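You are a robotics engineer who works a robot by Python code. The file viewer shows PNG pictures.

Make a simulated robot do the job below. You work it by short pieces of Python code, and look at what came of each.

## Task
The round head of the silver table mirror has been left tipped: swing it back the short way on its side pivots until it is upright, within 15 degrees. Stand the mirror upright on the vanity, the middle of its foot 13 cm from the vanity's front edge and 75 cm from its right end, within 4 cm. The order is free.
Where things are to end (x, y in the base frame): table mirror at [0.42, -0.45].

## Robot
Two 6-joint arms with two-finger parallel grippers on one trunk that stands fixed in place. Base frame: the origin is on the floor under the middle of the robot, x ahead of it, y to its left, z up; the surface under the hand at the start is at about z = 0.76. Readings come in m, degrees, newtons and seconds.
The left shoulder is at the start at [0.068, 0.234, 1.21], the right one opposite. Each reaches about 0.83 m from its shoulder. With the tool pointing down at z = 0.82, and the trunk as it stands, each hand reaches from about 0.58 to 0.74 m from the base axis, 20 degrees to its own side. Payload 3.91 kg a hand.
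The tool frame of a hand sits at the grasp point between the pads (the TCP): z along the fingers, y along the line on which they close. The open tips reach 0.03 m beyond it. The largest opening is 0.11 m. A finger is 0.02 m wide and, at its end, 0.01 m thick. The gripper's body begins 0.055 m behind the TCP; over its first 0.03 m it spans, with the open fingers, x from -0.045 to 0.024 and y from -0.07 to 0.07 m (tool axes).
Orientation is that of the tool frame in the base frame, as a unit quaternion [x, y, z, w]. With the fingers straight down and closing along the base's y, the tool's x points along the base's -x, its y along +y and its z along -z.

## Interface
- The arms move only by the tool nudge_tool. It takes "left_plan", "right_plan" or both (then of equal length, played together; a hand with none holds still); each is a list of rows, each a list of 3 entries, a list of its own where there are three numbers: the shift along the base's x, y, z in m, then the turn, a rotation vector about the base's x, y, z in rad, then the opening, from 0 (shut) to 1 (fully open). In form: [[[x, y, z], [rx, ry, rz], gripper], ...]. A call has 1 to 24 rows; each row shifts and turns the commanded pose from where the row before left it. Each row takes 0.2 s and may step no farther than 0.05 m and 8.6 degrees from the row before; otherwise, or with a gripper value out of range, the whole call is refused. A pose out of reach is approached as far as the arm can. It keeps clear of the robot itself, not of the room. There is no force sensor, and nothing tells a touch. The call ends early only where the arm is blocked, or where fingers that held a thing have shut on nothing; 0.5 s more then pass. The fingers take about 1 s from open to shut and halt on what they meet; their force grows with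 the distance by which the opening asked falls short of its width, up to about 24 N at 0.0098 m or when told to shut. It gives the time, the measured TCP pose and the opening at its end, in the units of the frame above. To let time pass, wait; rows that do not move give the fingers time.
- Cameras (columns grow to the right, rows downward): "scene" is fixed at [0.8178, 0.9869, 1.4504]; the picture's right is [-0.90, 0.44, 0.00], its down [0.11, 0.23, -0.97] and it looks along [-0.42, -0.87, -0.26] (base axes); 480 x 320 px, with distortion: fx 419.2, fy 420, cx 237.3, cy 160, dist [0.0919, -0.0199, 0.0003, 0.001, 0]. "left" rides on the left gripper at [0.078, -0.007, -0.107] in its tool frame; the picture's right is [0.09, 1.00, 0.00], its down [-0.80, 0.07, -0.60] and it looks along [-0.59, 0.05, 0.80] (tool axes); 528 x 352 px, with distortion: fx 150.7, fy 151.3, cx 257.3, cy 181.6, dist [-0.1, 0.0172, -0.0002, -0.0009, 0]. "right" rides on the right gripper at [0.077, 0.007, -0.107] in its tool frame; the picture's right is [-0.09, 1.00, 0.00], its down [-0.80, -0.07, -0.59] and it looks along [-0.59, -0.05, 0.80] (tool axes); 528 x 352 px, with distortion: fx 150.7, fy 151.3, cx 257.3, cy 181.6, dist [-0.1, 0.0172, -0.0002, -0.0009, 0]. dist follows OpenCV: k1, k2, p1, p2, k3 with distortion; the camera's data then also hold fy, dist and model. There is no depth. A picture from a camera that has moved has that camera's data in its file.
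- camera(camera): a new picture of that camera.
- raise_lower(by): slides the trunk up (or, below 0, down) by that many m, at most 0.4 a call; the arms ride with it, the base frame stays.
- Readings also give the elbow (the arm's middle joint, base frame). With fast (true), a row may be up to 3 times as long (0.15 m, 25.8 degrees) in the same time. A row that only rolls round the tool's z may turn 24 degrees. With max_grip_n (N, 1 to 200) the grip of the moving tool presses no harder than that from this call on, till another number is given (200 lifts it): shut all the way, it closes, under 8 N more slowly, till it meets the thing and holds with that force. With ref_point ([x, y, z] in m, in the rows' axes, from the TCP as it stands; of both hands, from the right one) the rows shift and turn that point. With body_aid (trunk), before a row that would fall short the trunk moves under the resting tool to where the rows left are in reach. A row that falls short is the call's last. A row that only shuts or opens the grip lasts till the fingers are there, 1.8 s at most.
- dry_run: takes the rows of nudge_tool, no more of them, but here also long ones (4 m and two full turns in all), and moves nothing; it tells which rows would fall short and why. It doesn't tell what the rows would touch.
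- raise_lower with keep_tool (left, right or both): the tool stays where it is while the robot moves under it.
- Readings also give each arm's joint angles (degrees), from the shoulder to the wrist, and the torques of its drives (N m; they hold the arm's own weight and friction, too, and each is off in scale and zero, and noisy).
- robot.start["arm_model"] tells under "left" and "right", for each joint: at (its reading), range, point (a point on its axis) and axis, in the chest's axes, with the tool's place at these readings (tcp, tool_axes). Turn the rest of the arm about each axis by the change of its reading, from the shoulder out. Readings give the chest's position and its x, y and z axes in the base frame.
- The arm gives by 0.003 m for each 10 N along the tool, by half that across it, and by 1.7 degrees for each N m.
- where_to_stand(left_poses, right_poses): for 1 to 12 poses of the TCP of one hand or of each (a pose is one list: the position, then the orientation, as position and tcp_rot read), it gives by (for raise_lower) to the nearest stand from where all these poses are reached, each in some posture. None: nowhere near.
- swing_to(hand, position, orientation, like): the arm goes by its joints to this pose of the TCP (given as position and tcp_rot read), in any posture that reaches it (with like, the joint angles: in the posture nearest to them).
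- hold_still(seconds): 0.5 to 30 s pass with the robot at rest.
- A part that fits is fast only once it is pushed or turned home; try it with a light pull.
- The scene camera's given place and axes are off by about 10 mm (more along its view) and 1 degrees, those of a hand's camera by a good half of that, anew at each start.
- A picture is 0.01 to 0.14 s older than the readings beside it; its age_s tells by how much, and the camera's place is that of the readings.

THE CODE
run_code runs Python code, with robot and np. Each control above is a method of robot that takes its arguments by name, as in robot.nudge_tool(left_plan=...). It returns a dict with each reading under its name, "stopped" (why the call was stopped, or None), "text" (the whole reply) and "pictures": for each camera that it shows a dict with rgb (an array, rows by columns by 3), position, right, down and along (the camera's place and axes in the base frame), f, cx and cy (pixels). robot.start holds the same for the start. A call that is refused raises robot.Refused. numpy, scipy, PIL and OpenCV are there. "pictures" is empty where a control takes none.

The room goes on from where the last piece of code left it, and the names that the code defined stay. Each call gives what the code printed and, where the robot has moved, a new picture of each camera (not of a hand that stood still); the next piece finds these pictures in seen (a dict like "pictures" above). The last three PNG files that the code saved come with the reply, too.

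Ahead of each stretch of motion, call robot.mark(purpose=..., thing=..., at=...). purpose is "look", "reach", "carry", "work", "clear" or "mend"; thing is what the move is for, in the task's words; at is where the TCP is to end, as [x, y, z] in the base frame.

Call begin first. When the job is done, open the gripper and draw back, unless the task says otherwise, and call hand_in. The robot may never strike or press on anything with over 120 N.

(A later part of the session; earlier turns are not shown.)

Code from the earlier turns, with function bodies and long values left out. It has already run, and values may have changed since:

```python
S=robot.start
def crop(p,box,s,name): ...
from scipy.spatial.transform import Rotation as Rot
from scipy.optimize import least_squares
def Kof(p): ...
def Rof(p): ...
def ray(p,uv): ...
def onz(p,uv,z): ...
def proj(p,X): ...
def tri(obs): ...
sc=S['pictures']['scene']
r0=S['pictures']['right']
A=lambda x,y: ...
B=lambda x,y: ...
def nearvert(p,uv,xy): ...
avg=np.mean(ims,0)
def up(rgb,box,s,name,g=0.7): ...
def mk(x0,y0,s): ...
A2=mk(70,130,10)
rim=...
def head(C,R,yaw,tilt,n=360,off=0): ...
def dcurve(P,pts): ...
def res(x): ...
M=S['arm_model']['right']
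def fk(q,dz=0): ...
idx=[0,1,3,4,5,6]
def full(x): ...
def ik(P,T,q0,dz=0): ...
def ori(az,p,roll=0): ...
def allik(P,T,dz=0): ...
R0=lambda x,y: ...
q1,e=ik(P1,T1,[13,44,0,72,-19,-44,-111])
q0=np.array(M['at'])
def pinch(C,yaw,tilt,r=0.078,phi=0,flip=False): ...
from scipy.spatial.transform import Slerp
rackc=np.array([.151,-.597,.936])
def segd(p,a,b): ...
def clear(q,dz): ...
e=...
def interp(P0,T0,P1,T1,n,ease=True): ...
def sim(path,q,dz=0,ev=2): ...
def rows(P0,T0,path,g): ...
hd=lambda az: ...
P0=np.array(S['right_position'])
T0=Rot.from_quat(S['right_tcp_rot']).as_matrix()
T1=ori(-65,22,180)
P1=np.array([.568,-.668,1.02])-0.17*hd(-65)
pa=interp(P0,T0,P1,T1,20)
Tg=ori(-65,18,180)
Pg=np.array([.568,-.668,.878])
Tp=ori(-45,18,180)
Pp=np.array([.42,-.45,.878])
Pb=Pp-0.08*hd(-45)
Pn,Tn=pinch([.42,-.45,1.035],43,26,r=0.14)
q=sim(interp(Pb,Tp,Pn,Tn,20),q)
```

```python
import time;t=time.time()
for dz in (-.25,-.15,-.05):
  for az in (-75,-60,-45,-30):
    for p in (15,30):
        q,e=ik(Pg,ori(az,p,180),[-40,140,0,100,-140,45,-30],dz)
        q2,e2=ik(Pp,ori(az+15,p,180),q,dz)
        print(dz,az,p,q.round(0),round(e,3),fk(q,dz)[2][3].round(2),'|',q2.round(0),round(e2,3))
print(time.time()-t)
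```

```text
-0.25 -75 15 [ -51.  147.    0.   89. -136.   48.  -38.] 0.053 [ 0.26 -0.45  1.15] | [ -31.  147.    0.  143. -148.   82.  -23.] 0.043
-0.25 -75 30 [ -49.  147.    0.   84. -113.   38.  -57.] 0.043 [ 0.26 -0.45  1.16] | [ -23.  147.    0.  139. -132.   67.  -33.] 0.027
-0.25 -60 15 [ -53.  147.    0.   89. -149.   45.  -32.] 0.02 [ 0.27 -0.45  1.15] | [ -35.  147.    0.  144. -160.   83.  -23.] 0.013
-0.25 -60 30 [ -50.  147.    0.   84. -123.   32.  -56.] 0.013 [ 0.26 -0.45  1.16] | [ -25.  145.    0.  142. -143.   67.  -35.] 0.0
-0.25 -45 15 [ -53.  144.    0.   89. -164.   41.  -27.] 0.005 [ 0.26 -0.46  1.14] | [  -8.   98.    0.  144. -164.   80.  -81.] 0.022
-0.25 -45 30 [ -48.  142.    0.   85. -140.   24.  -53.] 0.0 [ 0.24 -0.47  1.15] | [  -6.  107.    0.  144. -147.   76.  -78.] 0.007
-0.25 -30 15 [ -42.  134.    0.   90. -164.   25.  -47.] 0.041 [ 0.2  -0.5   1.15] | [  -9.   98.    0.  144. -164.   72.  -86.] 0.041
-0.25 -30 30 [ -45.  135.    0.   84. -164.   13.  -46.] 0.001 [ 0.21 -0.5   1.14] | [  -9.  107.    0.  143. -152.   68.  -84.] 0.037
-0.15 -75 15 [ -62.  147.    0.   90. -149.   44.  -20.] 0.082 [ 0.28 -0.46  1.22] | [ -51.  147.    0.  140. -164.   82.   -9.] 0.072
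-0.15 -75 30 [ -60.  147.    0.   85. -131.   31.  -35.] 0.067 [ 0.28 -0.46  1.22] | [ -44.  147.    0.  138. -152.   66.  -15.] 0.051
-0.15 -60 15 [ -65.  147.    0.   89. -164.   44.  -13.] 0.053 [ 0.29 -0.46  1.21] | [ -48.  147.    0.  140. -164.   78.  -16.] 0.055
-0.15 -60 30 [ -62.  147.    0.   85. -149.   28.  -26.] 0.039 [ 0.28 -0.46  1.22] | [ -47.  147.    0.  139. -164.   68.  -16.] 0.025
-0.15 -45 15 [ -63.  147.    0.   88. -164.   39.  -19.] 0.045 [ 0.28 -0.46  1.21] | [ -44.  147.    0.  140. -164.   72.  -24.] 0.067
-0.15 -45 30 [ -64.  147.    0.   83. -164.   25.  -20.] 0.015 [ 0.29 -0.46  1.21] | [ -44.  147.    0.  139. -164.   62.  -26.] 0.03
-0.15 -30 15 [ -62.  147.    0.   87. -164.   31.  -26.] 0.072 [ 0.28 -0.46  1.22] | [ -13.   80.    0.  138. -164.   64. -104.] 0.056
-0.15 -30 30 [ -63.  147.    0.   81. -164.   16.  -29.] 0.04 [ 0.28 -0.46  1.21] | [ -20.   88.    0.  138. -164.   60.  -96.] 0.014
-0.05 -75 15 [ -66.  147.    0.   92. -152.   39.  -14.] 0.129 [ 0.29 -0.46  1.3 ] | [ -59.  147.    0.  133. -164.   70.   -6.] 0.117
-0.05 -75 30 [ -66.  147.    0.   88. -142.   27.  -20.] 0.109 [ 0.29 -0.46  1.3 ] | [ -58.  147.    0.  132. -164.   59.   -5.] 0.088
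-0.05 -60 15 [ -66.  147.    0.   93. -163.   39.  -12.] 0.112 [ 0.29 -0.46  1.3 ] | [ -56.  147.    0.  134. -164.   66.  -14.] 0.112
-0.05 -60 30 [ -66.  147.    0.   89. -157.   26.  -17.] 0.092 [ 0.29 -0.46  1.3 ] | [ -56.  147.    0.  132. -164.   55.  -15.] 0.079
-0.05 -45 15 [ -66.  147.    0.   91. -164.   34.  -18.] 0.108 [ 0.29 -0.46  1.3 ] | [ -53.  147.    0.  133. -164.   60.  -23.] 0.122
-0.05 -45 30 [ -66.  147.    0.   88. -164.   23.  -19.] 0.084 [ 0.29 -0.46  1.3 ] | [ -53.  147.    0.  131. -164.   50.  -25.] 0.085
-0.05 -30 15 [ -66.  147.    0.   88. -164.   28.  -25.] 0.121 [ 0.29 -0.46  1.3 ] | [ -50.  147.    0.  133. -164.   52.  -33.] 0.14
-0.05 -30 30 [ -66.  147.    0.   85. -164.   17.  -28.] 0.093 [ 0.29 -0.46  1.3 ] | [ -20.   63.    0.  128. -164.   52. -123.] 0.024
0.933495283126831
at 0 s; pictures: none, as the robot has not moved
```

```python
for dz in (0,.1,.2):
  for yaw in (0,20,40):
    for phi in (-45,-60,-75):
      o=[];q=[-20,50,0,120,20,-40,-120]
      for tilt in (28,0):
        P,T=pinch([.42,-.45,1.035],yaw,tilt,phi=phi);q,e=ik(P,T,q,dz);o.append(f"{q.round(0)} {e:.3f} {fk(q,dz)[2][3].round(2)}")
      print(dz,yaw,phi,' | '.join(o))
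def swingsim(q0,q1,dz=0):
    a=fk(q0,dz)[0];b=fk(q1,dz)[0]
    for s in np.linspace(0,1,9):
        q=q0+(q1-q0)*s;p,t,pts=fk(q,dz);print(round(s,2),p.round(3),t[:,2].round(2),'elbow',pts[3].round(2),'dev',round(segd(p,a,b),3),'rack',round(clear(q,dz),3))
for az,p,d,z in ((-60,20,.15,.98),):
    P=np.array([.568,-.668,z])-d*hd(az);q1,e=ik(P,ori(az,p),[13,44,0,72,-19,-44,-111]);print(q1);swingsim(np.array(M['at']),q1)
qa,e=ik(np.array([.42,-.45,.92])-.09*hd(-45),ori(-45,15),[13,44,0,72,-19,-44,-111]);qb,e=ik(Pn,Tn,[0,137,0,133,-81,59,5]);print(qa,qb);swingsim(qa,qb)
```

```text
0 0 -45 [ -14.  114.    0.  144.   41.  -66. -114.] 0.042 [ 0.11 -0.56  1.34] | [  -9.  107.    0.  144.   47.  -65. -104.] 0.077 [ 0.1  -0.57  1.3 ]
0 0 -60 [-50. 112.   0. 144. -27. -70. -80.] 0.052 [ 0.11 -0.57  1.31] | [-49. 108.   0. 144. -29. -63. -58.] 0.075 [ 0.09 -0.57  1.3 ]
0 0 -75 [-62. 107.   0. 144. -51. -76. -74.] 0.023 [ 0.09 -0.57  1.29] | [-64. 107.   0. 140. -59. -72. -41.] 0.042 [ 0.09 -0.57  1.29]
0 20 -45 [ -18.  108.    0.  144.   30.  -61. -126.] 0.072 [ 0.1  -0.57  1.31] | [  -7.  107.    0.  118.   98.  -49. -172.] 0.105 [ 0.1  -0.57  1.31]
0 20 -60 [-55. 107.   0. 143. -42. -65. -84.] 0.077 [ 0.09 -0.57  1.29] | [-59. 107.   0. 117. -92. -48.  -7.] 0.107 [ 0.09 -0.57  1.29]
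0 20 -75 [-66. 105.   0. 125. -84. -64. -49.] 0.055 [ 0.07 -0.57  1.28] | [-66. 106.   0. 115. -99. -63.  -4.] 0.064 [ 0.08 -0.57  1.29]
0 40 -45 [ -23.  107.    0.  141.   23.  -50. -137.] 0.112 [ 0.1  -0.57  1.3 ] | [ -11.  108.    0.  122.   88.  -42. -172.] 0.123 [ 0.1  -0.57  1.31]
0 40 -60 [ -59.  107.    0.  106. -116.  -53.  -15.] 0.095 [ 0.09 -0.57  1.29] | [ -43.  107.    0.   88. -161.  -60.   61.] 0.075 [ 0.09 -0.57  1.3 ]
0 40 -75 [ -52.  100.    0.   96.   42.   61. -172.] 0.055 [ 0.06 -0.58  1.27] | [ -57.  107.    0.   93.   44.   67. -147.] 0.043 [ 0.09 -0.57  1.29]
0.1 0 -45 [ -23.   74.    0.  144.   14.  -73. -139.] 0.014 [ 0.02 -0.57  1.21] | [-42. 107.   0. 137.   3. -42. -79.] 0.036 [ 0.09 -0.57  1.39]
0.1 0 -60 [ -39.   72.    0.  143.  -15.  -54. -125.] 0.000 [-0.04 -0.56  1.23] | [-60. 107.   0. 134. -45. -50. -45.] 0.015 [ 0.09 -0.57  1.39]
0.1 0 -75 [ -45.   63.    0.  133.  -49.  -34. -104.] 0.000 [-0.08 -0.53  1.2 ] | [-51.  76.   0. 129. -63. -33. -53.] 0.000 [-0.05 -0.56  1.27]
0.1 20 -45 [ -49.  107.    0.  139.  -15.  -49. -100.] 0.021 [ 0.09 -0.57  1.39] | [-45. 107.   0. 119. -35.  -6. -57.] 0.057 [ 0.09 -0.57  1.39]
0.1 20 -60 [-65. 107.   0. 129. -61. -49. -65.] 0.013 [ 0.09 -0.57  1.39] | [-63. 107.   0. 116. -93. -38.  -7.] 0.033 [ 0.09 -0.57  1.39]
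0.1 20 -75 [ -54.   84.    0.  119. -100.  -33.  -43.] 0.000 [-0.02 -0.57  1.31] | [ -57.   91.    0.  114. -112.  -37.    1.] 0.000 [ 0.01 -0.58  1.34]
0.1 40 -45 [-55. 107.   0. 124. -57. -28. -74.] 0.049 [ 0.09 -0.57  1.39] | [ -42.  107.    0.  100.   -4.   33. -101.] 0.037 [ 0.09 -0.57  1.4 ]
0.1 40 -60 [ -48.   93.    0.  106.   34.   30. -172.] 0.037 [ 0.03 -0.58  1.34] | [ -56.  107.    0.   99.   36.   44. -144.] 0.016 [ 0.09 -0.57  1.39]
0.1 40 -75 [ -46.   84.    0.  101.   27.   41. -172.] 0.002 [-0.01 -0.58  1.3 ] | [ -42.   84.    0.   96.   13.   46. -131.] 0.000 [ 0.   -0.58  1.29]
0.2 0 -45 [ -25.   42.    0.  135.    0.  -66. -164.] 0.000 [-0.04 -0.46  1.16] | [ -35.   73.    0.  127.   24.  -35. -129.] 0.000 [-0.02 -0.56  1.33]
0.2 0 -60 [ -35.   42.    0.  128.  -14.  -37. -153.] 0.000 [-0.09 -0.46  1.19] | [ -39.   61.    0.  123.   -7.  -21. -116.] 0.000 [-0.07 -0.53  1.28]
0.2 0 -75 [ -38.   39.    0.  116.  -65.  -14. -106.] 0.000 [-0.11 -0.44  1.19] | [-39.  47.   0. 114. -85. -10. -52.] 0.000 [-0.1  -0.48  1.22]
0.2 20 -45 [ -35.   64.    0.  128.   10.  -37. -161.] 0.000 [-0.05 -0.54  1.28] | [ -39.   84.    0.  117.   62.  -13. -172.] 0.005 [ 0.01 -0.58  1.39]
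0.2 20 -60 [ -41.   61.    0.  118.  -23.  -10. -134.] 0.000 [-0.07 -0.53  1.28] | [ -40.   71.    0.  110.  -19.    8. -103.] 0.000 [-0.04 -0.56  1.33]
0.2 20 -75 [ -38.   54.    0.  103.   10.   19. -172.] 0.006 [-0.08 -0.5   1.24] | [ -37.   58.    0.  100.    1.   24. -133.] 0.000 [-0.07 -0.52  1.26]
0.2 40 -45 [ -42.   79.    0.  118.   22.   -8. -172.] 0.005 [-0.02 -0.57  1.37] | [-30.  81.   0. 102. -56.  33. -68.] 0.000 [ 0.02 -0.58  1.36]
0.2 40 -60 [ -38.   69.    0.  104.  -14.   19. -143.] 0.000 [-0.04 -0.55  1.31] | [-30.  71.   0.  94. -32.  39. -99.] 0.000 [-0.01 -0.56  1.31]
0.2 40 -75 [ -30.   59.    0.   87.  -14.   44. -149.] 0.000 [-0.04 -0.53  1.25] | [ -26.   61.    0.   82.  -22.   52. -115.] 0.000 [-0.02 -0.53  1.25]
[   7.4691   38.7273    0.      112.9096  -23.4436  -87.5262 -117.3594]
0.0 [ 0.303 -0.393  1.246] [ 0. -0. -1.] elbow [ 0.07 -0.55  1.36] dev 0.0 rack 0.411
0.12 [ 0.37  -0.329  1.232] [ 0.21  0.44 -0.87] elbow [ 0.1  -0.57  1.31] dev 0.092 rack 0.373
0.25 [ 0.429 -0.283  1.253] [ 0.39  0.75 -0.53] elbow [ 0.12 -0.58  1.26] dev 0.166 rack 0.325
0.38 [ 0.482 -0.279  1.289] [ 0.56  0.82 -0.08] elbow [ 0.14 -0.58  1.2 ] dev 0.216 rack 0.268
0.5 [ 0.529 -0.321  1.31 ] [0.73 0.61 0.3 ] elbow [ 0.16 -0.57  1.14] dev 0.242 rack 0.211
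0.62 [ 0.564 -0.396  1.291] [0.85 0.2  0.48] elbow [ 0.16 -0.55  1.09] dev 0.242 rack 0.157
0.75 [ 0.575 -0.475  1.22 ] [ 0.88 -0.27  0.39] elbow [ 0.16 -0.53  1.03] dev 0.206 rack 0.119
0.88 [ 0.552 -0.53   1.107] [ 0.76 -0.65  0.07] elbow [ 0.15 -0.49  0.98] dev 0.124 rack 0.113
1.0 [ 0.493 -0.538  0.98 ] [ 0.47 -0.81 -0.34] elbow [ 0.14 -0.45  0.94] dev 0.0 rack 0.146
[ -23.9478    1.0037    0.      135.5788  -48.1196  -54.5112 -132.4676] [  1.2199 137.3707   0.     133.4646 -81.0939  59.3363   4.9722]
0.0 [ 0.356 -0.386  0.92 ] [ 0.68 -0.68 -0.26] elbow [-0.05 -0.23  0.88] dev 0.0 rack 0.345
0.12 [ 0.405 -0.392  1.005] [ 0.87 -0.48  0.11] elbow [-0.03 -0.34  0.89] dev 0.04 rack 0.279
0.25 [ 0.435 -0.36   1.075] [ 0.94 -0.1   0.33] elbow [-0.01 -0.43  0.93] dev 0.075 rack 0.2
0.38 [ 0.444 -0.312  1.113] [0.89 0.33 0.32] elbow [ 0.02 -0.51  0.99] dev 0.114 rack 0.146
0.5 [ 0.438 -0.273  1.119] [0.76 0.64 0.08] elbow [ 0.06 -0.56  1.08] dev 0.144 rack 0.165
0.62 [ 0.423 -0.263  1.104] [ 0.6   0.74 -0.3 ] elbow [ 0.08 -0.58  1.18] dev 0.146 rack 0.244
0.75 [ 0.407 -0.291  1.092] [ 0.47  0.56 -0.68] elbow [ 0.1  -0.57  1.28] dev 0.115 rack 0.338
0.88 [ 0.393 -0.345  1.107] [ 0.37  0.17 -0.91] elbow [ 0.1  -0.54  1.38] dev 0.059 rack 0.42
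1.0 [ 0.378 -0.405  1.161] [ 0.3  -0.32 -0.9 ] elbow [ 0.1  -0.47  1.46] dev 0.0 rack 0.455
at 0 s; pictures: none, as the robot has not moved
```

```python
for dz in (0.0,.05,.08):
  for yaw in (35,45):
    for phi in (0,-8,-15):
      o=[];q=[-20,137,0,133,-90,45,15]
      for tilt,r in ((30,.14),(30,.082),(15,.082),(0,.082)):
        P,T=pinch([.42,-.45,1.035],yaw,tilt,r=r,phi=phi);q,e=ik(P,T,q,dz);o.append(f"{q[idx].round(0)} {e:.3f}")
      print(dz,yaw,phi,' | '.join(o))
P1=np.array([.568,-.668,1.0])-.19*hd(-65);T1=ori(-65,12)
q1,e=ik(P1,T1,[13,44,0,72,-19,-44,-111],.05);print(P1,q1);swingsim(np.array(M['at']),q1,.05)
```

```text
0.0 35 0 [ -4. 147. 136. -83.  52.  19.] 0.007 | [-17. 147. 134. -96.  46.  28.] 0.003 | [-16. 141. 120. -68.  50.  -4.] 0.000 | [-22. 141. 105. -43.  57. -29.] 0.000
0.0 35 -8 [ 12. 119. 141. -93.  76.  18.] 0.000 | [  -6.  126.  138. -104.   61.   23.] 0.000 | [ -0. 117. 125. -83.  67.   1.] 0.000 | [-11. 125. 109. -56.  61. -22.] 0.000
0.0 35 -15 [ 20. 107. 143. -97.  89.  18.] 0.026 | [   4.  107.  140. -109.   77.   18.] 0.017 | [  6. 107. 125. -88.  74.   1.] 0.021 | [  3. 107. 110. -69.  75. -16.] 0.012
0.0 45 0 [  3. 136. 138. -88.  61.  10.] 0.000 | [ -12.  136.  136. -101.   52.   17.] 0.000 | [-13. 136. 122. -72.  52. -12.] 0.000 | [-22. 141. 105. -43.  57. -39.] 0.000
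0.0 45 -8 [ 20. 107. 141. -94.  89.   7.] 0.019 | [   5.  107.  138. -106.   77.    7.] 0.011 | [  6. 107. 124. -85.  76. -10.] 0.006 | [ 21.  87. 110. -82. 102. -18.] 0.000
0.0 45 -15 [ 19. 107. 141. -96.  87.   8.] 0.048 | [   3.  107.  138. -108.   74.    7.] 0.034 | [  5. 107. 122. -84.  73. -13.] 0.028 | [  2. 107. 108. -66.  75. -28.] 0.008
0.05 35 0 [-14. 147. 139. -97.  47.  32.] 0.010 | [ -27.  147.  135. -111.   41.   41.] 0.011 | [-26. 144. 122. -75.  39.   3.] 0.000 | [-31. 143. 107. -43.  47. -30.] 0.000
0.05 35 -8 [  -3.  125.  143. -105.   64.   28.] 0.000 | [ -23.  135.  138. -120.   47.   40.] 0.000 | [-15. 124. 126. -88.  50.   6.] 0.000 | [-22. 128. 111. -56.  49. -24.] 0.000
0.05 35 -15 [   5.  108.  144. -107.   79.   22.] 0.024 | [  -9.  107.  141. -122.   68.   23.] 0.008 | [ -5. 107. 127. -96.  64.   4.] 0.016 | [ -7. 107. 113. -72.  64. -16.] 0.007
0.05 45 0 [ -10.  139.  141. -102.   52.   23.] 0.000 | [ -26.  143.  136. -116.   43.   34.] 0.000 | [-24. 139. 123. -79.  41.  -6.] 0.000 | [-31. 143. 107. -43.  47. -40.] 0.000
0.05 45 -8 [   7.  107.  144. -106.   81.   12.] 0.016 | [  -8.  107.  139. -117.   68.   12.] 0.003 | [ -4. 107. 126. -92.  67.  -8.] 0.001 | [ 14.  85. 111. -87.  97. -19.] 0.000
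0.05 45 -15 [   5.  107.  144. -108.   78.   13.] 0.045 | [ -10.  107.  139. -121.   64.   13.] 0.025 | [ -6. 107. 124. -91.  62. -10.] 0.023 | [ -7. 107. 110. -69.  65. -29.] 0.003
0.08 35 0 [ -20.  147.  140. -107.   44.   40.] 0.014 | [ -33.  147.  135. -121.   39.   50.] 0.017 | [-33. 147. 122. -79.  32.   9.] 0.000 | [-37. 145. 107. -42.  40. -31.] 0.000
0.08 35 -8 [ -14.  131.  144. -114.   55.   38.] 0.000 | [ -33.  141.  137. -132.   42.   55.] 0.000 | [-25. 130. 126. -93.  40.  11.] 0.000 | [-30. 132. 111. -54.  41. -26.] 0.000
0.08 35 -15 [  -4.  109.  144. -115.   72.   25.] 0.021 | [ -13.  100.  140. -128.   69.   21.] 0.000 | [ -12.  107.  128. -101.   58.    6.] 0.009 | [-13. 107. 114. -74.  58. -16.] 0.001
0.08 45 0 [ -19.  143.  142. -112.   47.   34.] 0.000 | [ -35.  147.  136. -128.   39.   47.] 0.001 | [-31. 142. 123. -84.  34.  -0.] 0.000 | [-37. 145. 107. -42.  40. -41.] 0.000
0.08 45 -8 [  -2.  108.  144. -112.   75.   15.] 0.012 | [  -5.   90.  139. -124.   81.    5.] 0.000 | [  -0.   93.  126. -101.   78.   -8.] 0.000 | [ 11.  81. 112. -91.  96. -20.] 0.000
0.08 45 -15 [  -5.  108.  144. -116.   72.   16.] 0.040 | [ -19.  107.  139. -129.   58.   17.] 0.016 | [-13. 107. 125. -96.  55.  -8.] 0.016 | [ -6.  99. 112. -77.  68. -27.] 0.000
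[ 0.4877 -0.4958  1.    ] [   6.5589   22.2807    0.      109.7509  -48.0273  -81.5054 -117.41  ]
0.0 [ 0.303 -0.393  1.296] [ 0. -0. -1.] elbow [ 0.07 -0.55  1.41] dev 0.0 rack 0.455
0.12 [ 0.378 -0.335  1.275] [ 0.23  0.43 -0.88] elbow [ 0.1  -0.57  1.35] dev 0.089 rack 0.412
0.25 [ 0.442 -0.291  1.287] [ 0.41  0.74 -0.53] elbow [ 0.13 -0.58  1.29] dev 0.165 rack 0.352
0.38 [ 0.497 -0.284  1.314] [ 0.58  0.81 -0.09] elbow [ 0.16 -0.57  1.22] dev 0.217 rack 0.283
0.5 [ 0.543 -0.319  1.328] [0.73 0.61 0.31] elbow [ 0.17 -0.56  1.15] dev 0.241 rack 0.217
0.62 [ 0.572 -0.384  1.305] [0.83 0.2  0.52] elbow [ 0.17 -0.52  1.08] dev 0.238 rack 0.164
0.75 [ 0.577 -0.454  1.235] [ 0.83 -0.29  0.47] elbow [ 0.17 -0.48  1.02] dev 0.2 rack 0.146
0.88 [ 0.55  -0.499  1.125] [ 0.7  -0.69  0.19] elbow [ 0.16 -0.43  0.97] dev 0.121 rack 0.174
1.0 [ 0.488 -0.496  1.   ] [ 0.41 -0.89 -0.21] elbow [ 0.14 -0.37  0.94] dev 0.0 rack 0.232
at 0 s; pictures: none, as the robot has not moved
```

```python
for dz,azg,azp,yaw in ((.12,-55,-62,13),(.13,-55,-70,5),(.12,-55,-55,20)):
    print('---',dz,azg,azp,yaw)
    P1=np.array([.568,-.668,1.0])-.18*hd(azg);T1=ori(azg,12)
    q1,e=ik(P1,T1,[13,44,0,72,-19,-44,-111],dz);print(q1.round(0))
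    Tg=ori(azg,22);q=sim(interp(P1,T1,Pg,Tg,4),q1,dz)
    Tp=ori(azp,22);q=sim(interp(Pg,Tg,Pp,Tp,4),q,dz)
    Pb=Pp-0.07*hd(azp)+[0,0,.02];q=sim(interp(Pp,Tp,Pb,Tp,2),q,dz)
    Pn,Tn=pinch([.42,-.45,1.035],yaw,26,r=0.15,phi=-72)
    q=sim(interp(Pb,Tp,Pn,Tn,12),q,dz)
    q=sim([pinch([.42,-.45,1.035],yaw,t,r=r,phi=-72) for t,r in ((26,.12),(26,.08),(20,.08),(13,.08),(6,.08),(0,.08),(0,.12),(0,.16))],q,dz)
```

```text
--- 0.12 -55 -62 13
[  -5.   26.    0.  105.  -45.  -64. -107.]
1 [ 0.516 -0.594  0.939] [  4.  32.   0.  81. -40. -52. -99.] 0.0 elb [ 0.12 -0.42  1.03] 0.189
3 [ 0.568 -0.668  0.878] [ 21.  33.   0.  43. -45. -32. -88.] 0.0 elb [ 0.22 -0.42  1.06] 0.213
1 [ 0.494 -0.559  0.878] [  3.  25.   0.  78. -44. -54. -96.] 0.0 elb [ 0.12 -0.38  1.01] 0.215
3 [ 0.42  -0.45   0.878] [  -8.    9.    0.   96.  -58.  -62. -100.] 0.0 elb [ 0.05 -0.29  0.98] 0.307
1 [ 0.387 -0.388  0.898] [ -14.   -3.    0.  105.  -66.  -61. -105.] 0.0 elb [ 0.01 -0.21  0.98] 0.376
1 [ 0.374 -0.397  0.919] [ -19.   -1.    0.  112.  -62.  -54. -112.] 0.0 elb [-0.02 -0.23  0.99] 0.356
3 [ 0.355 -0.41   0.95 ] [ -27.    7.    0.  120.  -53.  -44. -121.] 0.0 elb [-0.07 -0.27  1.01] 0.32
5 [ 0.332 -0.425  0.987] [ -36.   23.    0.  127.  -44.  -36. -123.] 0.0 elb [-0.12 -0.36  1.06] 0.276
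7 [ 0.309 -0.441  1.025] [ -47.   46.    0.  130.  -51.  -30. -104.] 0.0 elb [-0.14 -0.46  1.16] 0.245
9 [ 0.289 -0.454  1.056] [-59.  70.   0. 129. -76. -36. -71.] 0.0 elb [-0.1  -0.54  1.29] 0.233
11 [ 0.276 -0.462  1.077] [-66.  81.   0. 126. -90. -43. -56.] 0.015 elb [-0.06 -0.56  1.34] 0.223
1 [ 0.343 -0.457  1.057] [-50.  75.   0. 124. -76. -26. -69.] 0.0 elb [-0.05 -0.56  1.28] 0.215
3 [ 0.345 -0.462  1.059] [-52.  81.   0. 122. -85. -27. -43.] 0.0 elb [-0.03 -0.57  1.31] 0.211
5 [ 0.346 -0.467  1.06 ] [-54.  84.   0. 119. -97. -28. -16.] 0.0 elb [-0.02 -0.57  1.33] 0.204
7 [ 0.272 -0.484  1.084] [ -66.   84.    0.  117. -109.  -45.   -9.] 0.033 elb [-0.04 -0.57  1.35] 0.189
--- 0.13 -55 -70 5
[  -5.   25.    0.  104.  -47.  -63. -105.]
1 [ 0.516 -0.594  0.939] [  5.  31.   0.  79. -41. -51. -97.] 0.0 elb [ 0.13 -0.41  1.04] 0.194
3 [ 0.568 -0.668  0.878] [ 22.  33.   0.  39. -49. -31. -84.] 0.0 elb [ 0.23 -0.42  1.07] 0.221
1 [ 0.494 -0.559  0.878] [  5.  23.   0.  74. -47. -56. -93.] 0.0 elb [ 0.13 -0.37  1.02] 0.227
3 [ 0.42  -0.45   0.878] [ -4.   7.   0.  91. -61. -69. -95.] 0.0 elb [ 0.07 -0.28  0.99] 0.317
1 [ 0.396 -0.384  0.898] [ -9.  -5.   0.  99. -70. -69. -99.] 0.0 elb [ 0.05 -0.21  0.99] 0.388
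1 [ 0.382 -0.391  0.919] [ -15.   -4.    0.  106.  -69.  -61. -107.] 0.0 elb [ 0.01 -0.21  0.99] 0.377
3 [ 0.361 -0.401  0.95 ] [ -23.    1.    0.  116.  -61.  -50. -118.] 0.0 elb [-0.04 -0.23  1.01] 0.349
5 [ 0.336 -0.413  0.987] [ -33.   13.    0.  126.  -49.  -41. -127.] 0.0 elb [-0.1  -0.3   1.04] 0.309
7 [ 0.311 -0.425  1.025] [ -42.   32.    0.  132.  -44.  -34. -122.] 0.0 elb [-0.14 -0.4   1.11] 0.277
9 [ 0.29  -0.435  1.056] [-53.  54.   0. 134. -58. -33. -98.] 0.0 elb [-0.14 -0.49  1.23] 0.263
11 [ 0.276 -0.442  1.077] [-64.  73.   0. 133. -74. -40. -75.] 0.0 elb [-0.09 -0.55  1.32] 0.26
1 [ 0.343 -0.446  1.057] [-45.  63.   0. 128. -52. -26. -99.] 0.0 elb [-0.09 -0.53  1.23] 0.237
3 [ 0.344 -0.451  1.059] [-47.  69.   0. 126. -60. -25. -74.] 0.0 elb [-0.07 -0.55  1.26] 0.231
5 [ 0.344 -0.457  1.06 ] [-49.  74.   0. 124. -73. -24. -45.] 0.0 elb [-0.06 -0.56  1.29] 0.221
7 [ 0.268 -0.463  1.084] [-66.  79.   0. 126. -90. -41. -30.] 0.02 elb [-0.07 -0.56  1.35] 0.231
--- 0.12 -55 -55 20
[  -5.   26.    0.  105.  -45.  -64. -107.]
1 [ 0.516 -0.594  0.939] [  4.  32.   0.  81. -40. -52. -99.] 0.0 elb [ 0.12 -0.42  1.03] 0.189
3 [ 0.568 -0.668  0.878] [ 21.  33.   0.  43. -45. -32. -88.] 0.0 elb [ 0.22 -0.42  1.06] 0.213
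1 [ 0.494 -0.559  0.878] [  2.  25.   0.  79. -43. -50. -97.] 0.0 elb [ 0.11 -0.38  1.01] 0.207
3 [ 0.42  -0.45   0.878] [ -11.   10.    0.   98.  -55.  -55. -102.] 0.0 elb [ 0.03 -0.3   0.98] 0.296
1 [ 0.38  -0.393  0.898] [ -18.   -1.    0.  108.  -62.  -54. -108.] 0.0 elb [-0.01 -0.23  0.99] 0.359
1 [ 0.368 -0.403  0.919] [ -23.    3.    0.  114.  -57.  -47. -114.] 0.0 elb [-0.04 -0.25  1.  ] 0.334
3 [ 0.35  -0.418  0.95 ] [ -30.   14.    0.  120.  -48.  -39. -120.] 0.0 elb [-0.09 -0.31  1.02] 0.293
5 [ 0.329 -0.436  0.987] [ -39.   32.    0.  125.  -44.  -31. -115.] 0.0 elb [-0.13 -0.4   1.09] 0.248
7 [ 0.308 -0.454  1.025] [-49.  55.   0. 126. -65. -26. -84.] 0.0 elb [-0.12 -0.5   1.2 ] 0.217
9 [ 0.291 -0.47   1.056] [-63.  79.   0. 123. -91. -38. -51.] 0.0 elb [-0.06 -0.56  1.33] 0.209
11 [ 0.279 -0.48   1.077] [ -66.   84.    0.  118. -106.  -44.  -39.] 0.02 elb [-0.04 -0.57  1.35] 0.194
1 [ 0.345 -0.466  1.057] [-52.  80.   0. 119. -98. -27. -44.] 0.0 elb [-0.04 -0.57  1.31] 0.198
3 [ 0.347 -0.471  1.059] [ -53.   85.    0.  116. -106.  -28.  -21.] 0.0 elb [-0.02 -0.57  1.33] 0.197
5 [ 0.349 -0.476  1.06 ] [ -54.   87.    0.  113. -117.  -30.    4.] 0.0 elb [-0.01 -0.57  1.34] 0.194
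7 [ 0.277 -0.502  1.084] [ -66.   88.    0.  108. -123.  -50.    7.] 0.031 elb [-0.02 -0.57  1.36] 0.174
at 0 s; pictures: none, as the robot has not moved
```

```python
from PIL import ImageDraw
def over(p,box,s,name,curves=(),pts=(),rgb=None,g=.7):
    im=up(p['rgb'] if rgb is None else rgb,box,s,name,g);d=ImageDraw.Draw(im)
    f=lambda X:[((u-box[0]+.5)*s-.5,(v-box[1]+.5)*s-.5) for u,v in proj(p,X)]
    for c in curves:
        for x,y in f(c): d.ellipse([x-1,y-1,x+1,y+1],fill=(0,255,255))
    for X in pts:
        x,y=f(X)[0];d.ellipse([x-3,y-3,x+3,y+3],fill=(255,0,0))
    im.save(name)
pts=fk(np.array(M['at']))[2]
tt=np.linspace(0,2*np.pi,40)
circ=lambda c,r:c+r*(np.outer(np.cos(tt),sc['right'])+np.outer(np.sin(tt),sc['down']))
over(sc,(160,25,310,220),6,'a.png',[circ(pts[3],.06),circ(pts[5],.06)],list(pts)+[rackc,S['right_position']],rgb=avg)
```

```text
at 0 s; pictures: a.png
```

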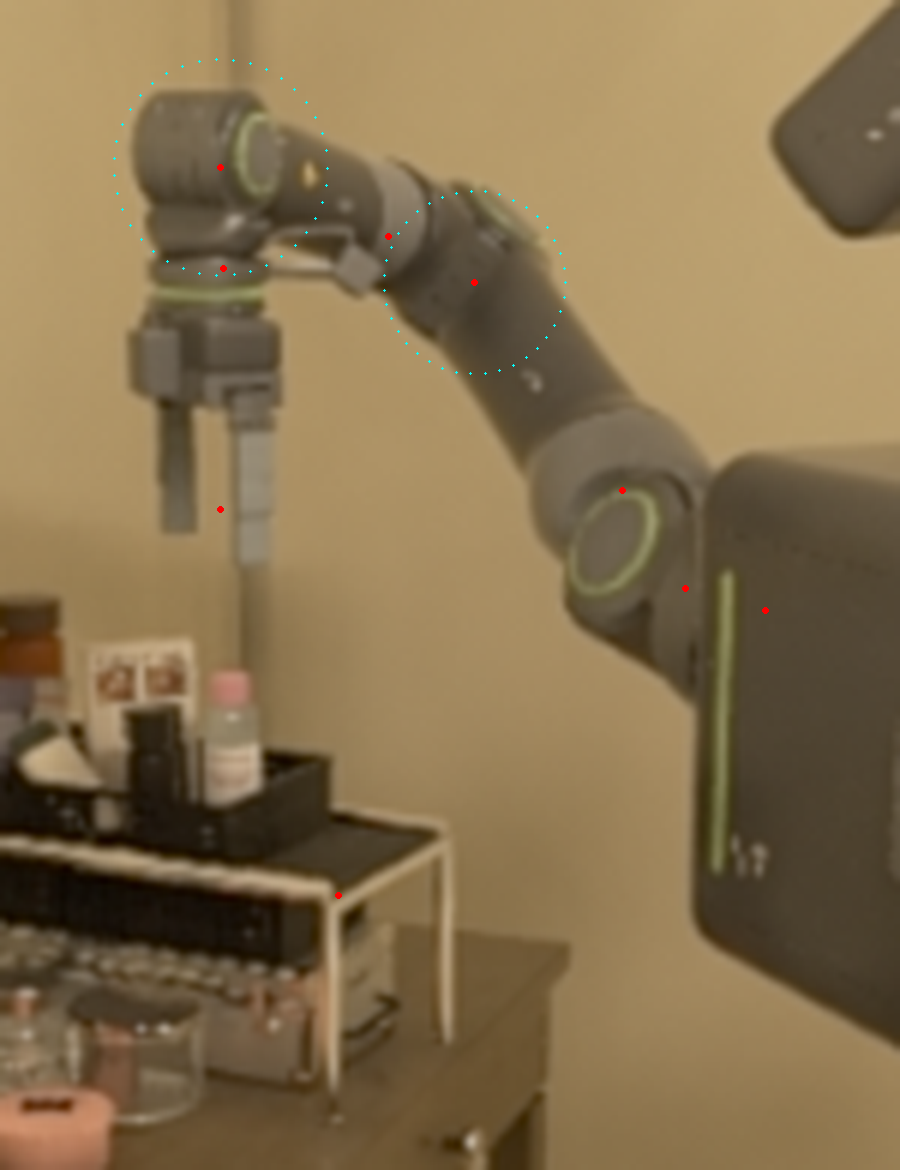

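```python
P1=np.array([.566,-.665,1.0])-.18*hd(-63);T1=ori(-63,10)
q1,e=ik(P1,T1,[13,44,0,72,-19,-44,-111]);print(P1,q1,e)
robot.mark(purpose='reach',thing='table mirror',at=[.566,-.665,.878])
try:
    r=robot.swing_to(hand='right',position=P1.tolist(),orientation=Rot.from_matrix(T1).as_quat().tolist(),like=q1.tolist());print(r['text'])
except robot.Refused as ex: print('refused',ex)
```

```text
[ 0.4843 -0.5046  1.    ] [   7.7147   28.3649    0.      115.986   -42.6835  -85.5237 -121.4457] 1.534919558260172e-13
refused it found no way there; nothing moved
at 0 s; pictures: scene
```

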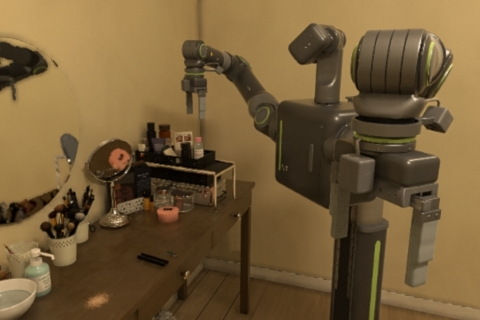

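```python
def swingstat(q0,q1,dz=0):
    a=fk(q0,dz)[0];b=fk(q1,dz)[0];dv=0;sk=0;cl=9;L=0;pp=a
    for s in np.linspace(0,1,21):
        q=q0+(q1-q0)*s;p=fk(q,dz)[0];dv=max(dv,segd(p,a,b));sk=max(sk,min(a[2],b[2])-p[2]);cl=min(cl,clear(q,dz));L+=np.linalg.norm(p-pp);pp=p
    return np.array([dv,sk,cl,L]).round(3)
q0=np.array(M['at'])
for az in (-60,-45,-30):
  for p in (10,25):
    for z in (.95,1.02):
      P=np.array([.566,-.665,z])-.17*hd(az);o=[]
      for roll,qi in ((0,[13,44,0,100,-19,-64,-111]),(180,[13,44,0,100,150,64,-111]),(180,[13,44,0,100,-19,-64,60]),(0,[13,44,0,100,150,64,60])):
        q,e=ik(P,ori(az,p,roll),qi);o.append(str(swingstat(q0,q)) if e<1e-3 else 'x')
      print(az,p,z,' '.join(o))
```

```text
-60 10 0.95 [0.236 0.    0.11  0.721] [0.14  0.    0.11  0.825] [0.236 0.    0.11  0.721] [0.14  0.    0.11  0.825]
-60 10 1.02 [0.238 0.    0.111 0.714] [0.144 0.    0.111 0.809] [0.238 0.    0.111 0.714] [0.144 0.    0.111 0.809]
-60 25 0.95 [0.245 0.    0.11  0.783] [0.167 0.    0.11  0.895] [0.245 0.    0.11  0.783] [0.167 0.    0.11  0.895]
-60 25 1.02 [0.249 0.    0.114 0.777] x [0.249 0.    0.114 0.776] x
-45 10 0.95 [0.214 0.    0.116 0.662] [0.148 0.    0.116 0.852] [0.214 0.    0.116 0.662] [0.148 0.    0.116 0.852]
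-45 10 1.02 [0.214 0.    0.127 0.645] [0.159 0.    0.127 0.847] [0.214 0.    0.127 0.645] [0.159 0.    0.127 0.847]
-45 25 0.95 [0.219 0.    0.12  0.711] x [0.219 0.    0.12  0.711] x
-45 25 1.02 [0.219 0.    0.156 0.686] x [0.219 0.    0.156 0.685] x
-30 10 0.95 [0.193 0.    0.112 0.594] [0.155 0.    0.112 0.833] [0.193 0.    0.112 0.594] [0.155 0.    0.112 0.833]
-30 10 1.02 [0.188 0.    0.181 0.546] [0.151 0.    0.181 0.802] [0.189 0.    0.181 0.546] [0.151 0.    0.181 0.802]
-30 25 0.95 [0.192 0.    0.149 0.616] x [0.192 0.    0.148 0.616] x
-30 25 1.02 x x x x
at 0 s; pictures: none, as the robot has not moved
```

```python
for P in ([.46,-.52,1.0],[.48,-.50,1.0],[.44,-.54,1.0],[.45,-.49,1.0]):
  for az in (-40,-32,-25):
    for p in (0,10):
        q,e=ik(np.array(P),ori(az,p),[13,44,0,100,-19,-64,-111]);print(P,az,p,q[idx].round(0),round(e,3),swingstat(q0,q),fk(q)[2][3].round(2))
```

```text
[0.46, -0.52, 1.0] -40 0 [ -11.   44.  121.  -38.  -59. -104.] 0.0 [0.207 0.    0.118 0.599] [ 0.04 -0.48  0.96]
[0.46, -0.52, 1.0] -40 10 [  -9.   50.  124.  -22.  -67. -109.] 0.0 [0.21  0.    0.122 0.632] [ 0.05 -0.5   0.98]
[0.46, -0.52, 1.0] -32 0 [-15.  50. 120. -37. -52. -97.] 0.0 [0.196 0.    0.121 0.568] [ 0.02 -0.5   0.99]
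[0.46, -0.52, 1.0] -32 10 [ -14.   57.  124.  -20.  -58. -103.] 0.0 [0.2   0.    0.126 0.596] [ 0.03 -0.53  1.02]
[0.46, -0.52, 1.0] -25 0 [-18.  56. 119. -38. -44. -89.] 0.0 [0.187 0.    0.121 0.539] [ 0.01 -0.52  1.02]
[0.46, -0.52, 1.0] -25 10 [-18.  63. 123. -20. -50. -96.] 0.0 [0.19  0.    0.134 0.563] [ 0.02 -0.54  1.05]
[0.48, -0.5, 1.0] -40 0 [  -6.   38.  120.  -39.  -59. -110.] 0.0 [0.207 0.    0.112 0.602] [ 0.06 -0.45  0.93]
[0.48, -0.5, 1.0] -40 10 [  -4.   43.  123.  -24.  -68. -116.] 0.0 [0.213 0.    0.113 0.641] [ 0.07 -0.47  0.95]
[0.48, -0.5, 1.0] -32 0 [ -10.   44.  120.  -36.  -51. -105.] 0.0 [0.197 0.    0.117 0.574] [ 0.04 -0.48  0.95]
[0.48, -0.5, 1.0] -32 10 [  -9.   49.  123.  -19.  -60. -112.] 0.0 [0.203 0.    0.12  0.609] [ 0.05 -0.5   0.98]
[0.48, -0.5, 1.0] -25 0 [-13.  49. 119. -35. -44. -99.] 0.0 [0.187 0.    0.118 0.547] [ 0.03 -0.5   0.98]
[0.48, -0.5, 1.0] -25 10 [ -12.   56.  123.  -16.  -51. -107.] 0.0 [0.193 0.    0.124 0.579] [ 0.04 -0.52  1.01]
[0.44, -0.54, 1.0] -40 0 [-16.  50. 121. -38. -60. -96.] 0.0 [0.206 0.    0.122 0.596] [ 0.02 -0.5   0.99]
[0.44, -0.54, 1.0] -40 10 [ -15.   57.  124.  -22.  -66. -100.] 0.0 [0.207 0.    0.128 0.622] [ 0.03 -0.53  1.02]
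[0.44, -0.54, 1.0] -32 0 [-20.  57. 120. -39. -52. -87.] 0.0 [0.196 0.    0.125 0.563] [ 0.   -0.52  1.02]
[0.44, -0.54, 1.0] -32 10 [-21.  65. 124. -22. -57. -92.] 0.0 [0.197 0.    0.139 0.583] [ 0.01 -0.55  1.06]
[0.44, -0.54, 1.0] -25 0 [-24.  62. 119. -43. -45. -78.] 0.0 [0.186 0.    0.125 0.534] [-0.01 -0.54  1.05]
[0.44, -0.54, 1.0] -25 10 [-25.  71. 122. -25. -49. -83.] 0.0 [0.187 0.    0.149 0.547] [ 0.01 -0.56  1.1 ]
[0.45, -0.49, 1.0] -40 0 [ -11.   38.  125.  -41.  -60. -110.] 0.0 [0.206 0.    0.118 0.587] [ 0.03 -0.45  0.93]
[0.45, -0.49, 1.0] -40 10 [  -9.   43.  129.  -25.  -70. -115.] 0.0 [0.21  0.    0.12  0.623] [ 0.05 -0.47  0.95]
[0.45, -0.49, 1.0] -32 0 [ -15.   44.  125.  -38.  -53. -103.] 0.0 [0.197 0.    0.124 0.557] [ 0.01 -0.48  0.96]
[0.45, -0.49, 1.0] -32 10 [ -14.   51.  129.  -21.  -62. -109.] 0.0 [0.201 0.    0.129 0.589] [ 0.03 -0.5   0.99]
[0.45, -0.49, 1.0] -25 0 [-19.  50. 124. -38. -46. -96.] 0.0 [0.187 0.    0.126 0.529] [ 0.   -0.5   0.99]
[0.45, -0.49, 1.0] -25 10 [ -18.   58.  128.  -20.  -53. -103.] 0.0 [0.192 0.    0.136 0.557] [ 0.01 -0.53  1.02]
at 0 s; pictures: none, as the robot has not moved
```

```python
P1=np.array([.46,-.52,1.0]);T1=ori(-26,5)
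q1,e=ik(P1,T1,[13,44,0,100,-19,-64,-111]);print(P1,q1,e,swingstat(q0,q1))
robot.mark(purpose='reach',thing='table mirror',at=[.566,-.665,.878])
try:
    r=robot.swing_to(hand='right',position=P1.tolist(),orientation=Rot.from_matrix(T1).as_quat().tolist(),like=q1.tolist());print(r['text'])
except robot.Refused as ex: print('refused',ex)
```

```text
[ 0.46 -0.52  1.  ] [-18.01    58.3748   0.     121.3171 -28.3905 -48.0789 -94.4168] 2.851440759520451e-16 [0.19  0.    0.126 0.555]
clock: 4.5
left_position: [0.4699, 0.641, 1.244]
left_tcp_rot: [0.0, 1.0, 0.0, -0.001]
left_opening: 0.1102
left_joint angles: [-45.3, 143.4, 0.0, 41.8, -21.9, 90.3, 143.4]
left_joint torques: [11.52, 9.44, 1.05, -6.32, -0.28, 0.12, 0.05]
left_elbow: [0.2402, 0.4629, 1.4146]
right_position: [0.4603, -0.5206, 1.0019]
right_tcp_rot: [0.719, -0.167, 0.657, 0.152]
right_opening: 0.1099
right_joint angles: [-18.8, 59.0, 0.0, 122.0, -28.7, -48.5, -93.5]
right_joint torques: [2.43, 10.84, -0.06, 3.01, -0.74, -0.03, -0.06]
right_elbow: [0.0122, -0.5324, 1.0313]
trunk travel left (down, up): [-0.7, 0.24]
chest position: [0.0028, -0.0005, 1.2059]
chest axes: [[1.0, 0.0, -0.0026], [0.0, 1.0, -0.0002], [0.0026, 0.0002, 1.0]]
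at 4 s; pictures: scene, right
```

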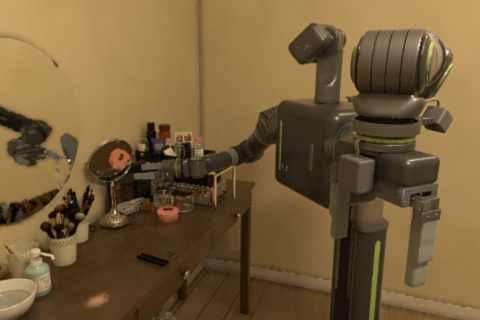

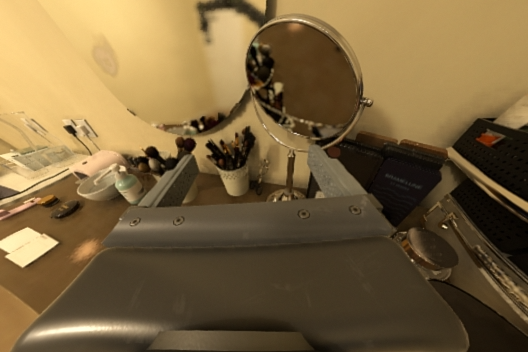

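```python
def grab(cam,n=5):
    ps=[robot.camera(camera=cam)['pictures'][cam] for i in range(n)];p=dict(ps[-1]);p['rgb']=np.mean([x['rgb'].astype(float) for x in ps],0);return p
r1=grab('right');print({k:v for k,v in r1.items() if k!='rgb'})
up(r1['rgb'],(220,0,400,210),6,'a.png',.85)
```

```text
{'position': array([ 0.3673, -0.4819,  1.0873]), 'right': array([-0.4413, -0.893 , -0.0881]), 'down': array([-0.5657,  0.3531, -0.7452]), 'along': array([ 0.6966, -0.279 , -0.661 ]), 'f': 150.7, 'cx': 257.3, 'cy': 181.6, 'fy': 151.3, 'dist': array([-0.1   ,  0.0172, -0.0002, -0.0009,  0.    ]), 'model': 'radial', 'age_s': 0.038}
at 4 s; pictures: a.png
```

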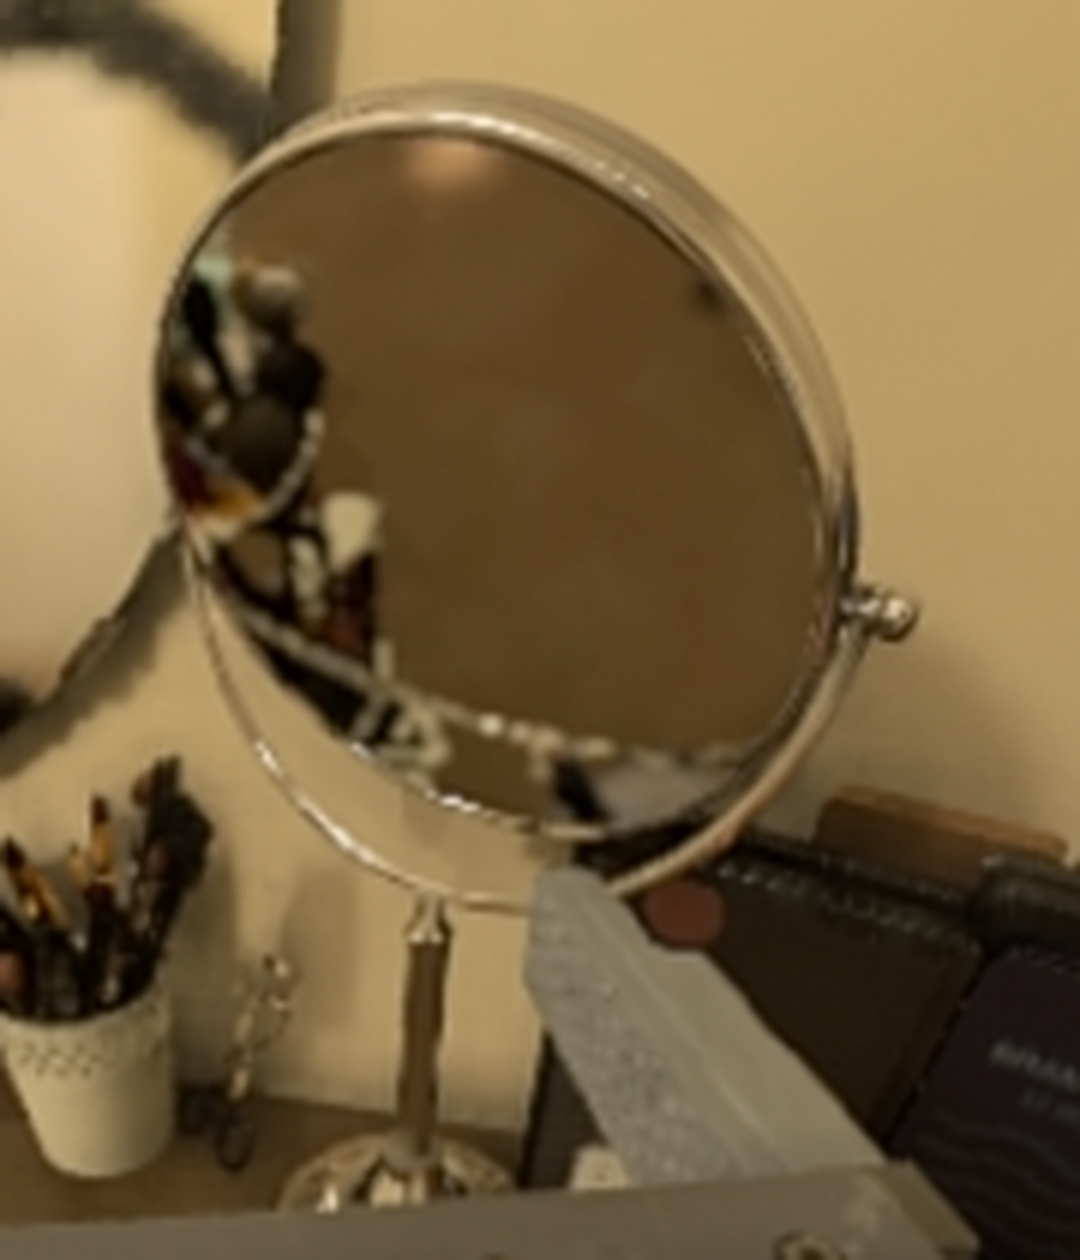

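```python
C1=mk(220,0,6);B2=mk(170,140,10)
def adj(p,v):
    q=dict(p);R=Rof(p);q['position']=p['position']+R.T@v[3:];R2=Rot.from_rotvec(v[:3]).as_matrix()@R;q['right'],q['down'],q['along']=R2;return q
def dpoly(P,pts):
    a=P[:-1];d=P[1:]-a;L=(d*d).sum(1)+1e-12;out=[]
    for q in pts:
        w=np.array(q)-a;t=np.clip((w*d).sum(1)/L,0,1);e=w-t[:,None]*d;n=np.hypot(*e.T);i=n.argmin();out.append(n[i]*np.sign(d[i,0]*w[i,1]-d[i,1]*w[i,0]))
    return np.array(out)
glass1=[C1(*q) for q in [(440,133),(330,146),(250,190),(195,260),(168,370),(185,500),(290,680),(440,790),(570,822),(690,805),(775,720),(820,570),(795,420),(720,285),(630,205),(530,150)]]
yoke1=[C1(*q) for q in [(203,600),(235,700),(265,757),(335,835),(400,880),(490,905),(640,880),(730,825),(800,740),(845,660)]]
yokeS=[A2(*q) for q in [(235,455),(290,497),(345,516),(465,497),(555,425),(600,350)]]
ties=[[('s',A(647,595)),('0',B(436,258))],[('s',A(478,873)),('0',B(822,430))],[('s',A(636,920)),('0',B(930,360))],[('s',A(668,862)),('0',B(857,314))],[('s',A(932,385)),('0',(160,46))]]
def res(x):
    X,Y,zc,yaw,tilt,Rg,h,Ry,Rk,zs,zb=x[:11];cs=adj(sc,x[11:17]);c0=adj(r0,x[17:23]);c1=adj(r1,x[17:23]);cam={'s':cs,'0':c0}
    C=np.array([X,Y,zc]);a=np.array([np.cos(yaw),np.sin(yaw),0]);yk=head(C,Ry,yaw,0,120)
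    o=[dpoly(proj(c1,head(C,Rg,yaw,tilt,120,h)),glass1),dpoly(proj(c1,yk),yoke1),dpoly(proj(cs,yk),yokeS),.5*dpoly(proj(cs,head(C,Rg+.003,yaw,tilt,120,h*.5)),rim)]
    o+=[proj(c1,C-a*Rk)[0]-C1(895,615),proj(cs,C+a*Rk)[0]-A2(163,330),proj(cs,C-a*Rk)[0]-A2(635,235)]
    o+=[proj(c1,[X,Y,zs])[0]-C1(429,935),proj(cs,[X,Y,zs])[0]-A2(425,548),proj(c0,[X,Y,zs])[0]-B2(233,490)]
    st=np.array([[X,Y,z] for z in np.linspace(.7,1,10)])
    o+=[dpoly(proj(c1,st),[C1(422,1040),C1(415,1130)]),dpoly(proj(cs,st),[A2(440,770),A2(443,925)]),dpoly(proj(c0,st),[B2(285,400)])]
    o+=[proj(cs,S['right_position']+np.array([0,0,-.03]))[0]-mk(160,25,6)(216,548),[(h-.007)/.003,zb]]
    for t in ties:
        o+=list(tri([(cam[k],uv) for k,uv in t])[1])
    o+=[x[11:14]/.017,x[14:17]/.012,x[17:20]/.01,x[20:23]/.005]
    return np.concatenate(o)
fit=least_squares(res,np.r_[.566,-.665,1.035,.35,.45,.084,.007,.095,.104,.925,0,np.zeros(12)],x_scale=.01);x=fit.x;print(x,np.degrees(x[3:5]),fit.cost)
print(np.sqrt(np.diag(np.linalg.inv(fit.jac.T@fit.jac)))[:10])
C=x[:3];c1=adj(r1,x[17:23]);cs=adj(sc,x[11:17]);c0=adj(r0,x[17:23])
over(c1,(220,0,400,210),5,'a.png',[head(C,x[5],x[3],x[4],120,x[6]),head(C,x[5]+.003,x[3],x[4],120,-x[6]),head(C,x[7],x[3],0,120)[60:]],[[x[0],x[1],z] for z in (.8,.825,.85,.875,.9,.925)])
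print('stem bottom',nearvert(cs,A2(440,780),x[:2]),'stem dia',np.linalg.norm(nearvert(c1,C1(403,1040),x[:2])-nearvert(c1,C1(441,1042),x[:2])))
for t in ties: print(tri([({'s':cs,'0':c0}[k],uv) for k,uv in t])[0])
print('tray',onz(cs,A(400,630),.76),onz(cs,A(500,595),.76),'orange',onz(cs,A(545,610),.76))
```

```text
[ 0.5637 -0.645   1.0344  0.3521  0.4268  0.0863  0.0036  0.0936  0.0994
  0.9245 -0.      0.0012 -0.0047  0.0086 -0.0017  0.0024  0.0045  0.0023
 -0.0077  0.0025  0.0059  0.0024  0.0032] [20.1725 24.4514] 6.260482310870685
[0.0036 0.0028 0.0028 0.0136 0.0147 0.0015 0.0012 0.0016 0.0018 0.0039]
stem bottom [ 0.5641 -0.645   0.8291] stem dia 0.013196282394504284
[ 0.3563 -0.6062  0.8024]
[ 0.538  -0.3314  0.7639]
[ 0.4768 -0.2406  0.7658]
[ 0.4377 -0.3011  0.7626]
[ 0.1528 -0.588   0.9334]
tray [ 0.5027 -0.7217  0.76  ] [ 0.4235 -0.7579  0.76  ] orange [ 0.4014 -0.7152  0.76  ]
at 4 s; pictures: a.png
```

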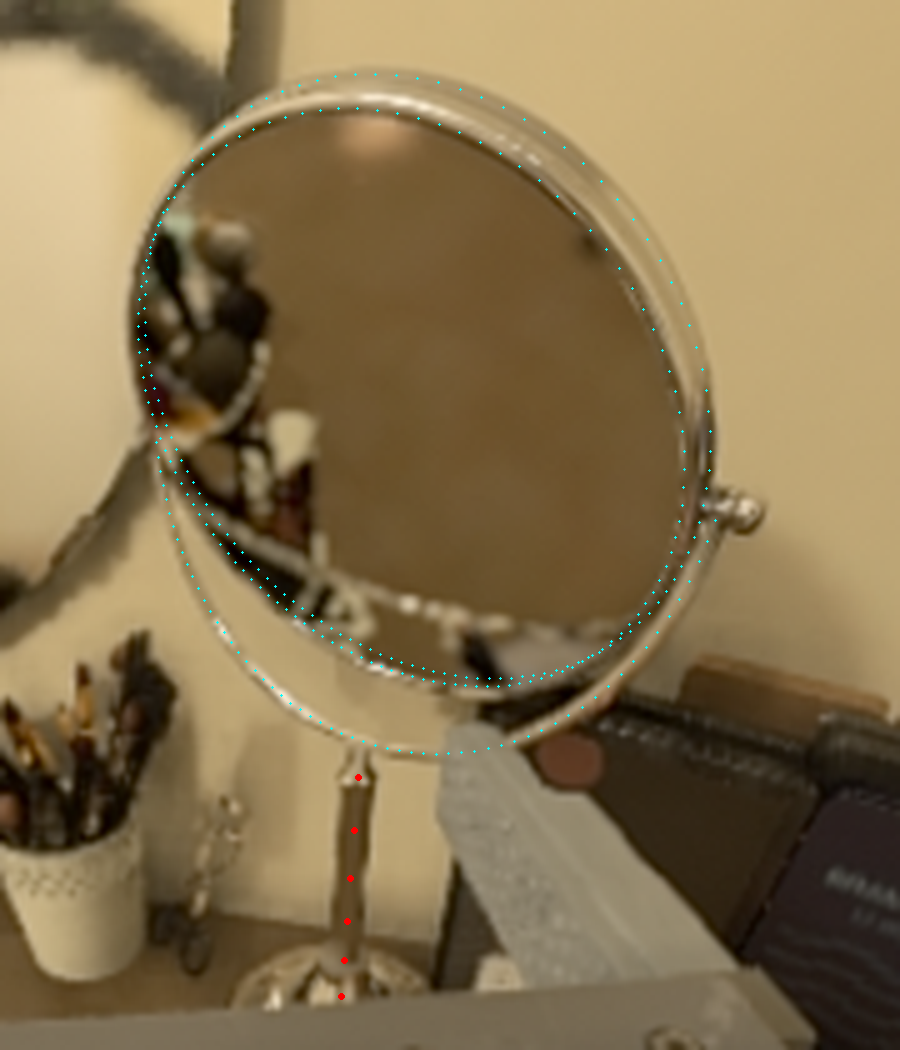

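```python
xf=x.copy()
st=np.array([.564,-.645,.876]);azg=-56;Tg=ori(azg,12)
cur=[np.array(r['right_position']),Rot.from_quat(r['right_tcp_rot']).as_matrix()]
Ppre=st-0.06*Tg[:,2]
pa=interp(*cur,Ppre,Tg,8)
qn=np.array(r['right_joint angles']);q=sim(pa,qn);q=sim([(st,Tg)],q)
Tp=ori(azg+20,12);Pp=np.array([.42,-.45,.876])
test=pa+[(st,Tg),(st+[0,0,.03],Tg),(Pp+[0,0,.03],Tp),(Pp,Tp),(Pp-.09*Tp[:,2],Tp)]
d=robot.dry_run(right_plan=rows(*cur,test,.5));print(d['text'])
def go(path,g,**k):
    global r,cur
    r=robot.nudge_tool(right_plan=rows(*cur,path,g),**k)
    Tm=Rot.from_quat(r['right_tcp_rot']).as_matrix()
    print('stopped',r['stopped'],r['right_position'],'err',(np.array(r['right_position'])-path[-1][0]).round(4),np.degrees(Rot.from_matrix(Tm@path[-1][1].T).as_rotvec()).round(2),'open',r['right_opening'],r['right_joint angles'],r['right_joint torques'],r['right_elbow'],r['chest position'])
    cur=list(path[-1])
if 'would fall short' not in d['text']:
    robot.mark(purpose='reach',thing='table mirror',at=st.tolist())
    go(pa,np.linspace(.95,.55,8))
```

```text
1 [ 0.474 -0.536  0.979] [ -13.   52.    0.  117.  -27.  -51. -101.] 0.0 elb [ 0.03 -0.51  0.99] 0.116
3 [ 0.496 -0.558  0.945] [  -6.   44.    0.  108.  -30.  -54. -105.] 0.0 elb [ 0.07 -0.48  0.95] 0.126
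5 [ 0.517 -0.581  0.911] [   1.   38.    0.   96.  -35.  -57. -105.] 0.0 elb [ 0.11 -0.45  0.93] 0.147
7 [ 0.531 -0.596  0.888] [   6.   35.    0.   88.  -38.  -58. -103.] 0.0 elb [ 0.14 -0.43  0.92] 0.162
0 [ 0.564 -0.645  0.876] [ 13.  37.   0.  72. -39. -49. -98.] 0.0 elb [ 0.17 -0.44  0.94] 0.156
every row is in reach
stopped None [0.5325, -0.5952, 0.8852] err [ 0.0013  0.0011 -0.0033] [-0.33  0.11  0.2 ] open 0.0607 [5.5, 34.7, 0.0, 88.6, -38.7, -58.3, -102.6] [7.71, 10.18, -0.21, 4.8, -0.82, 0.08, -0.11] [0.1341, -0.4313, 0.9207] [0.0049, 0.0009, 1.2065]
at 6 s; pictures: scene, right
```

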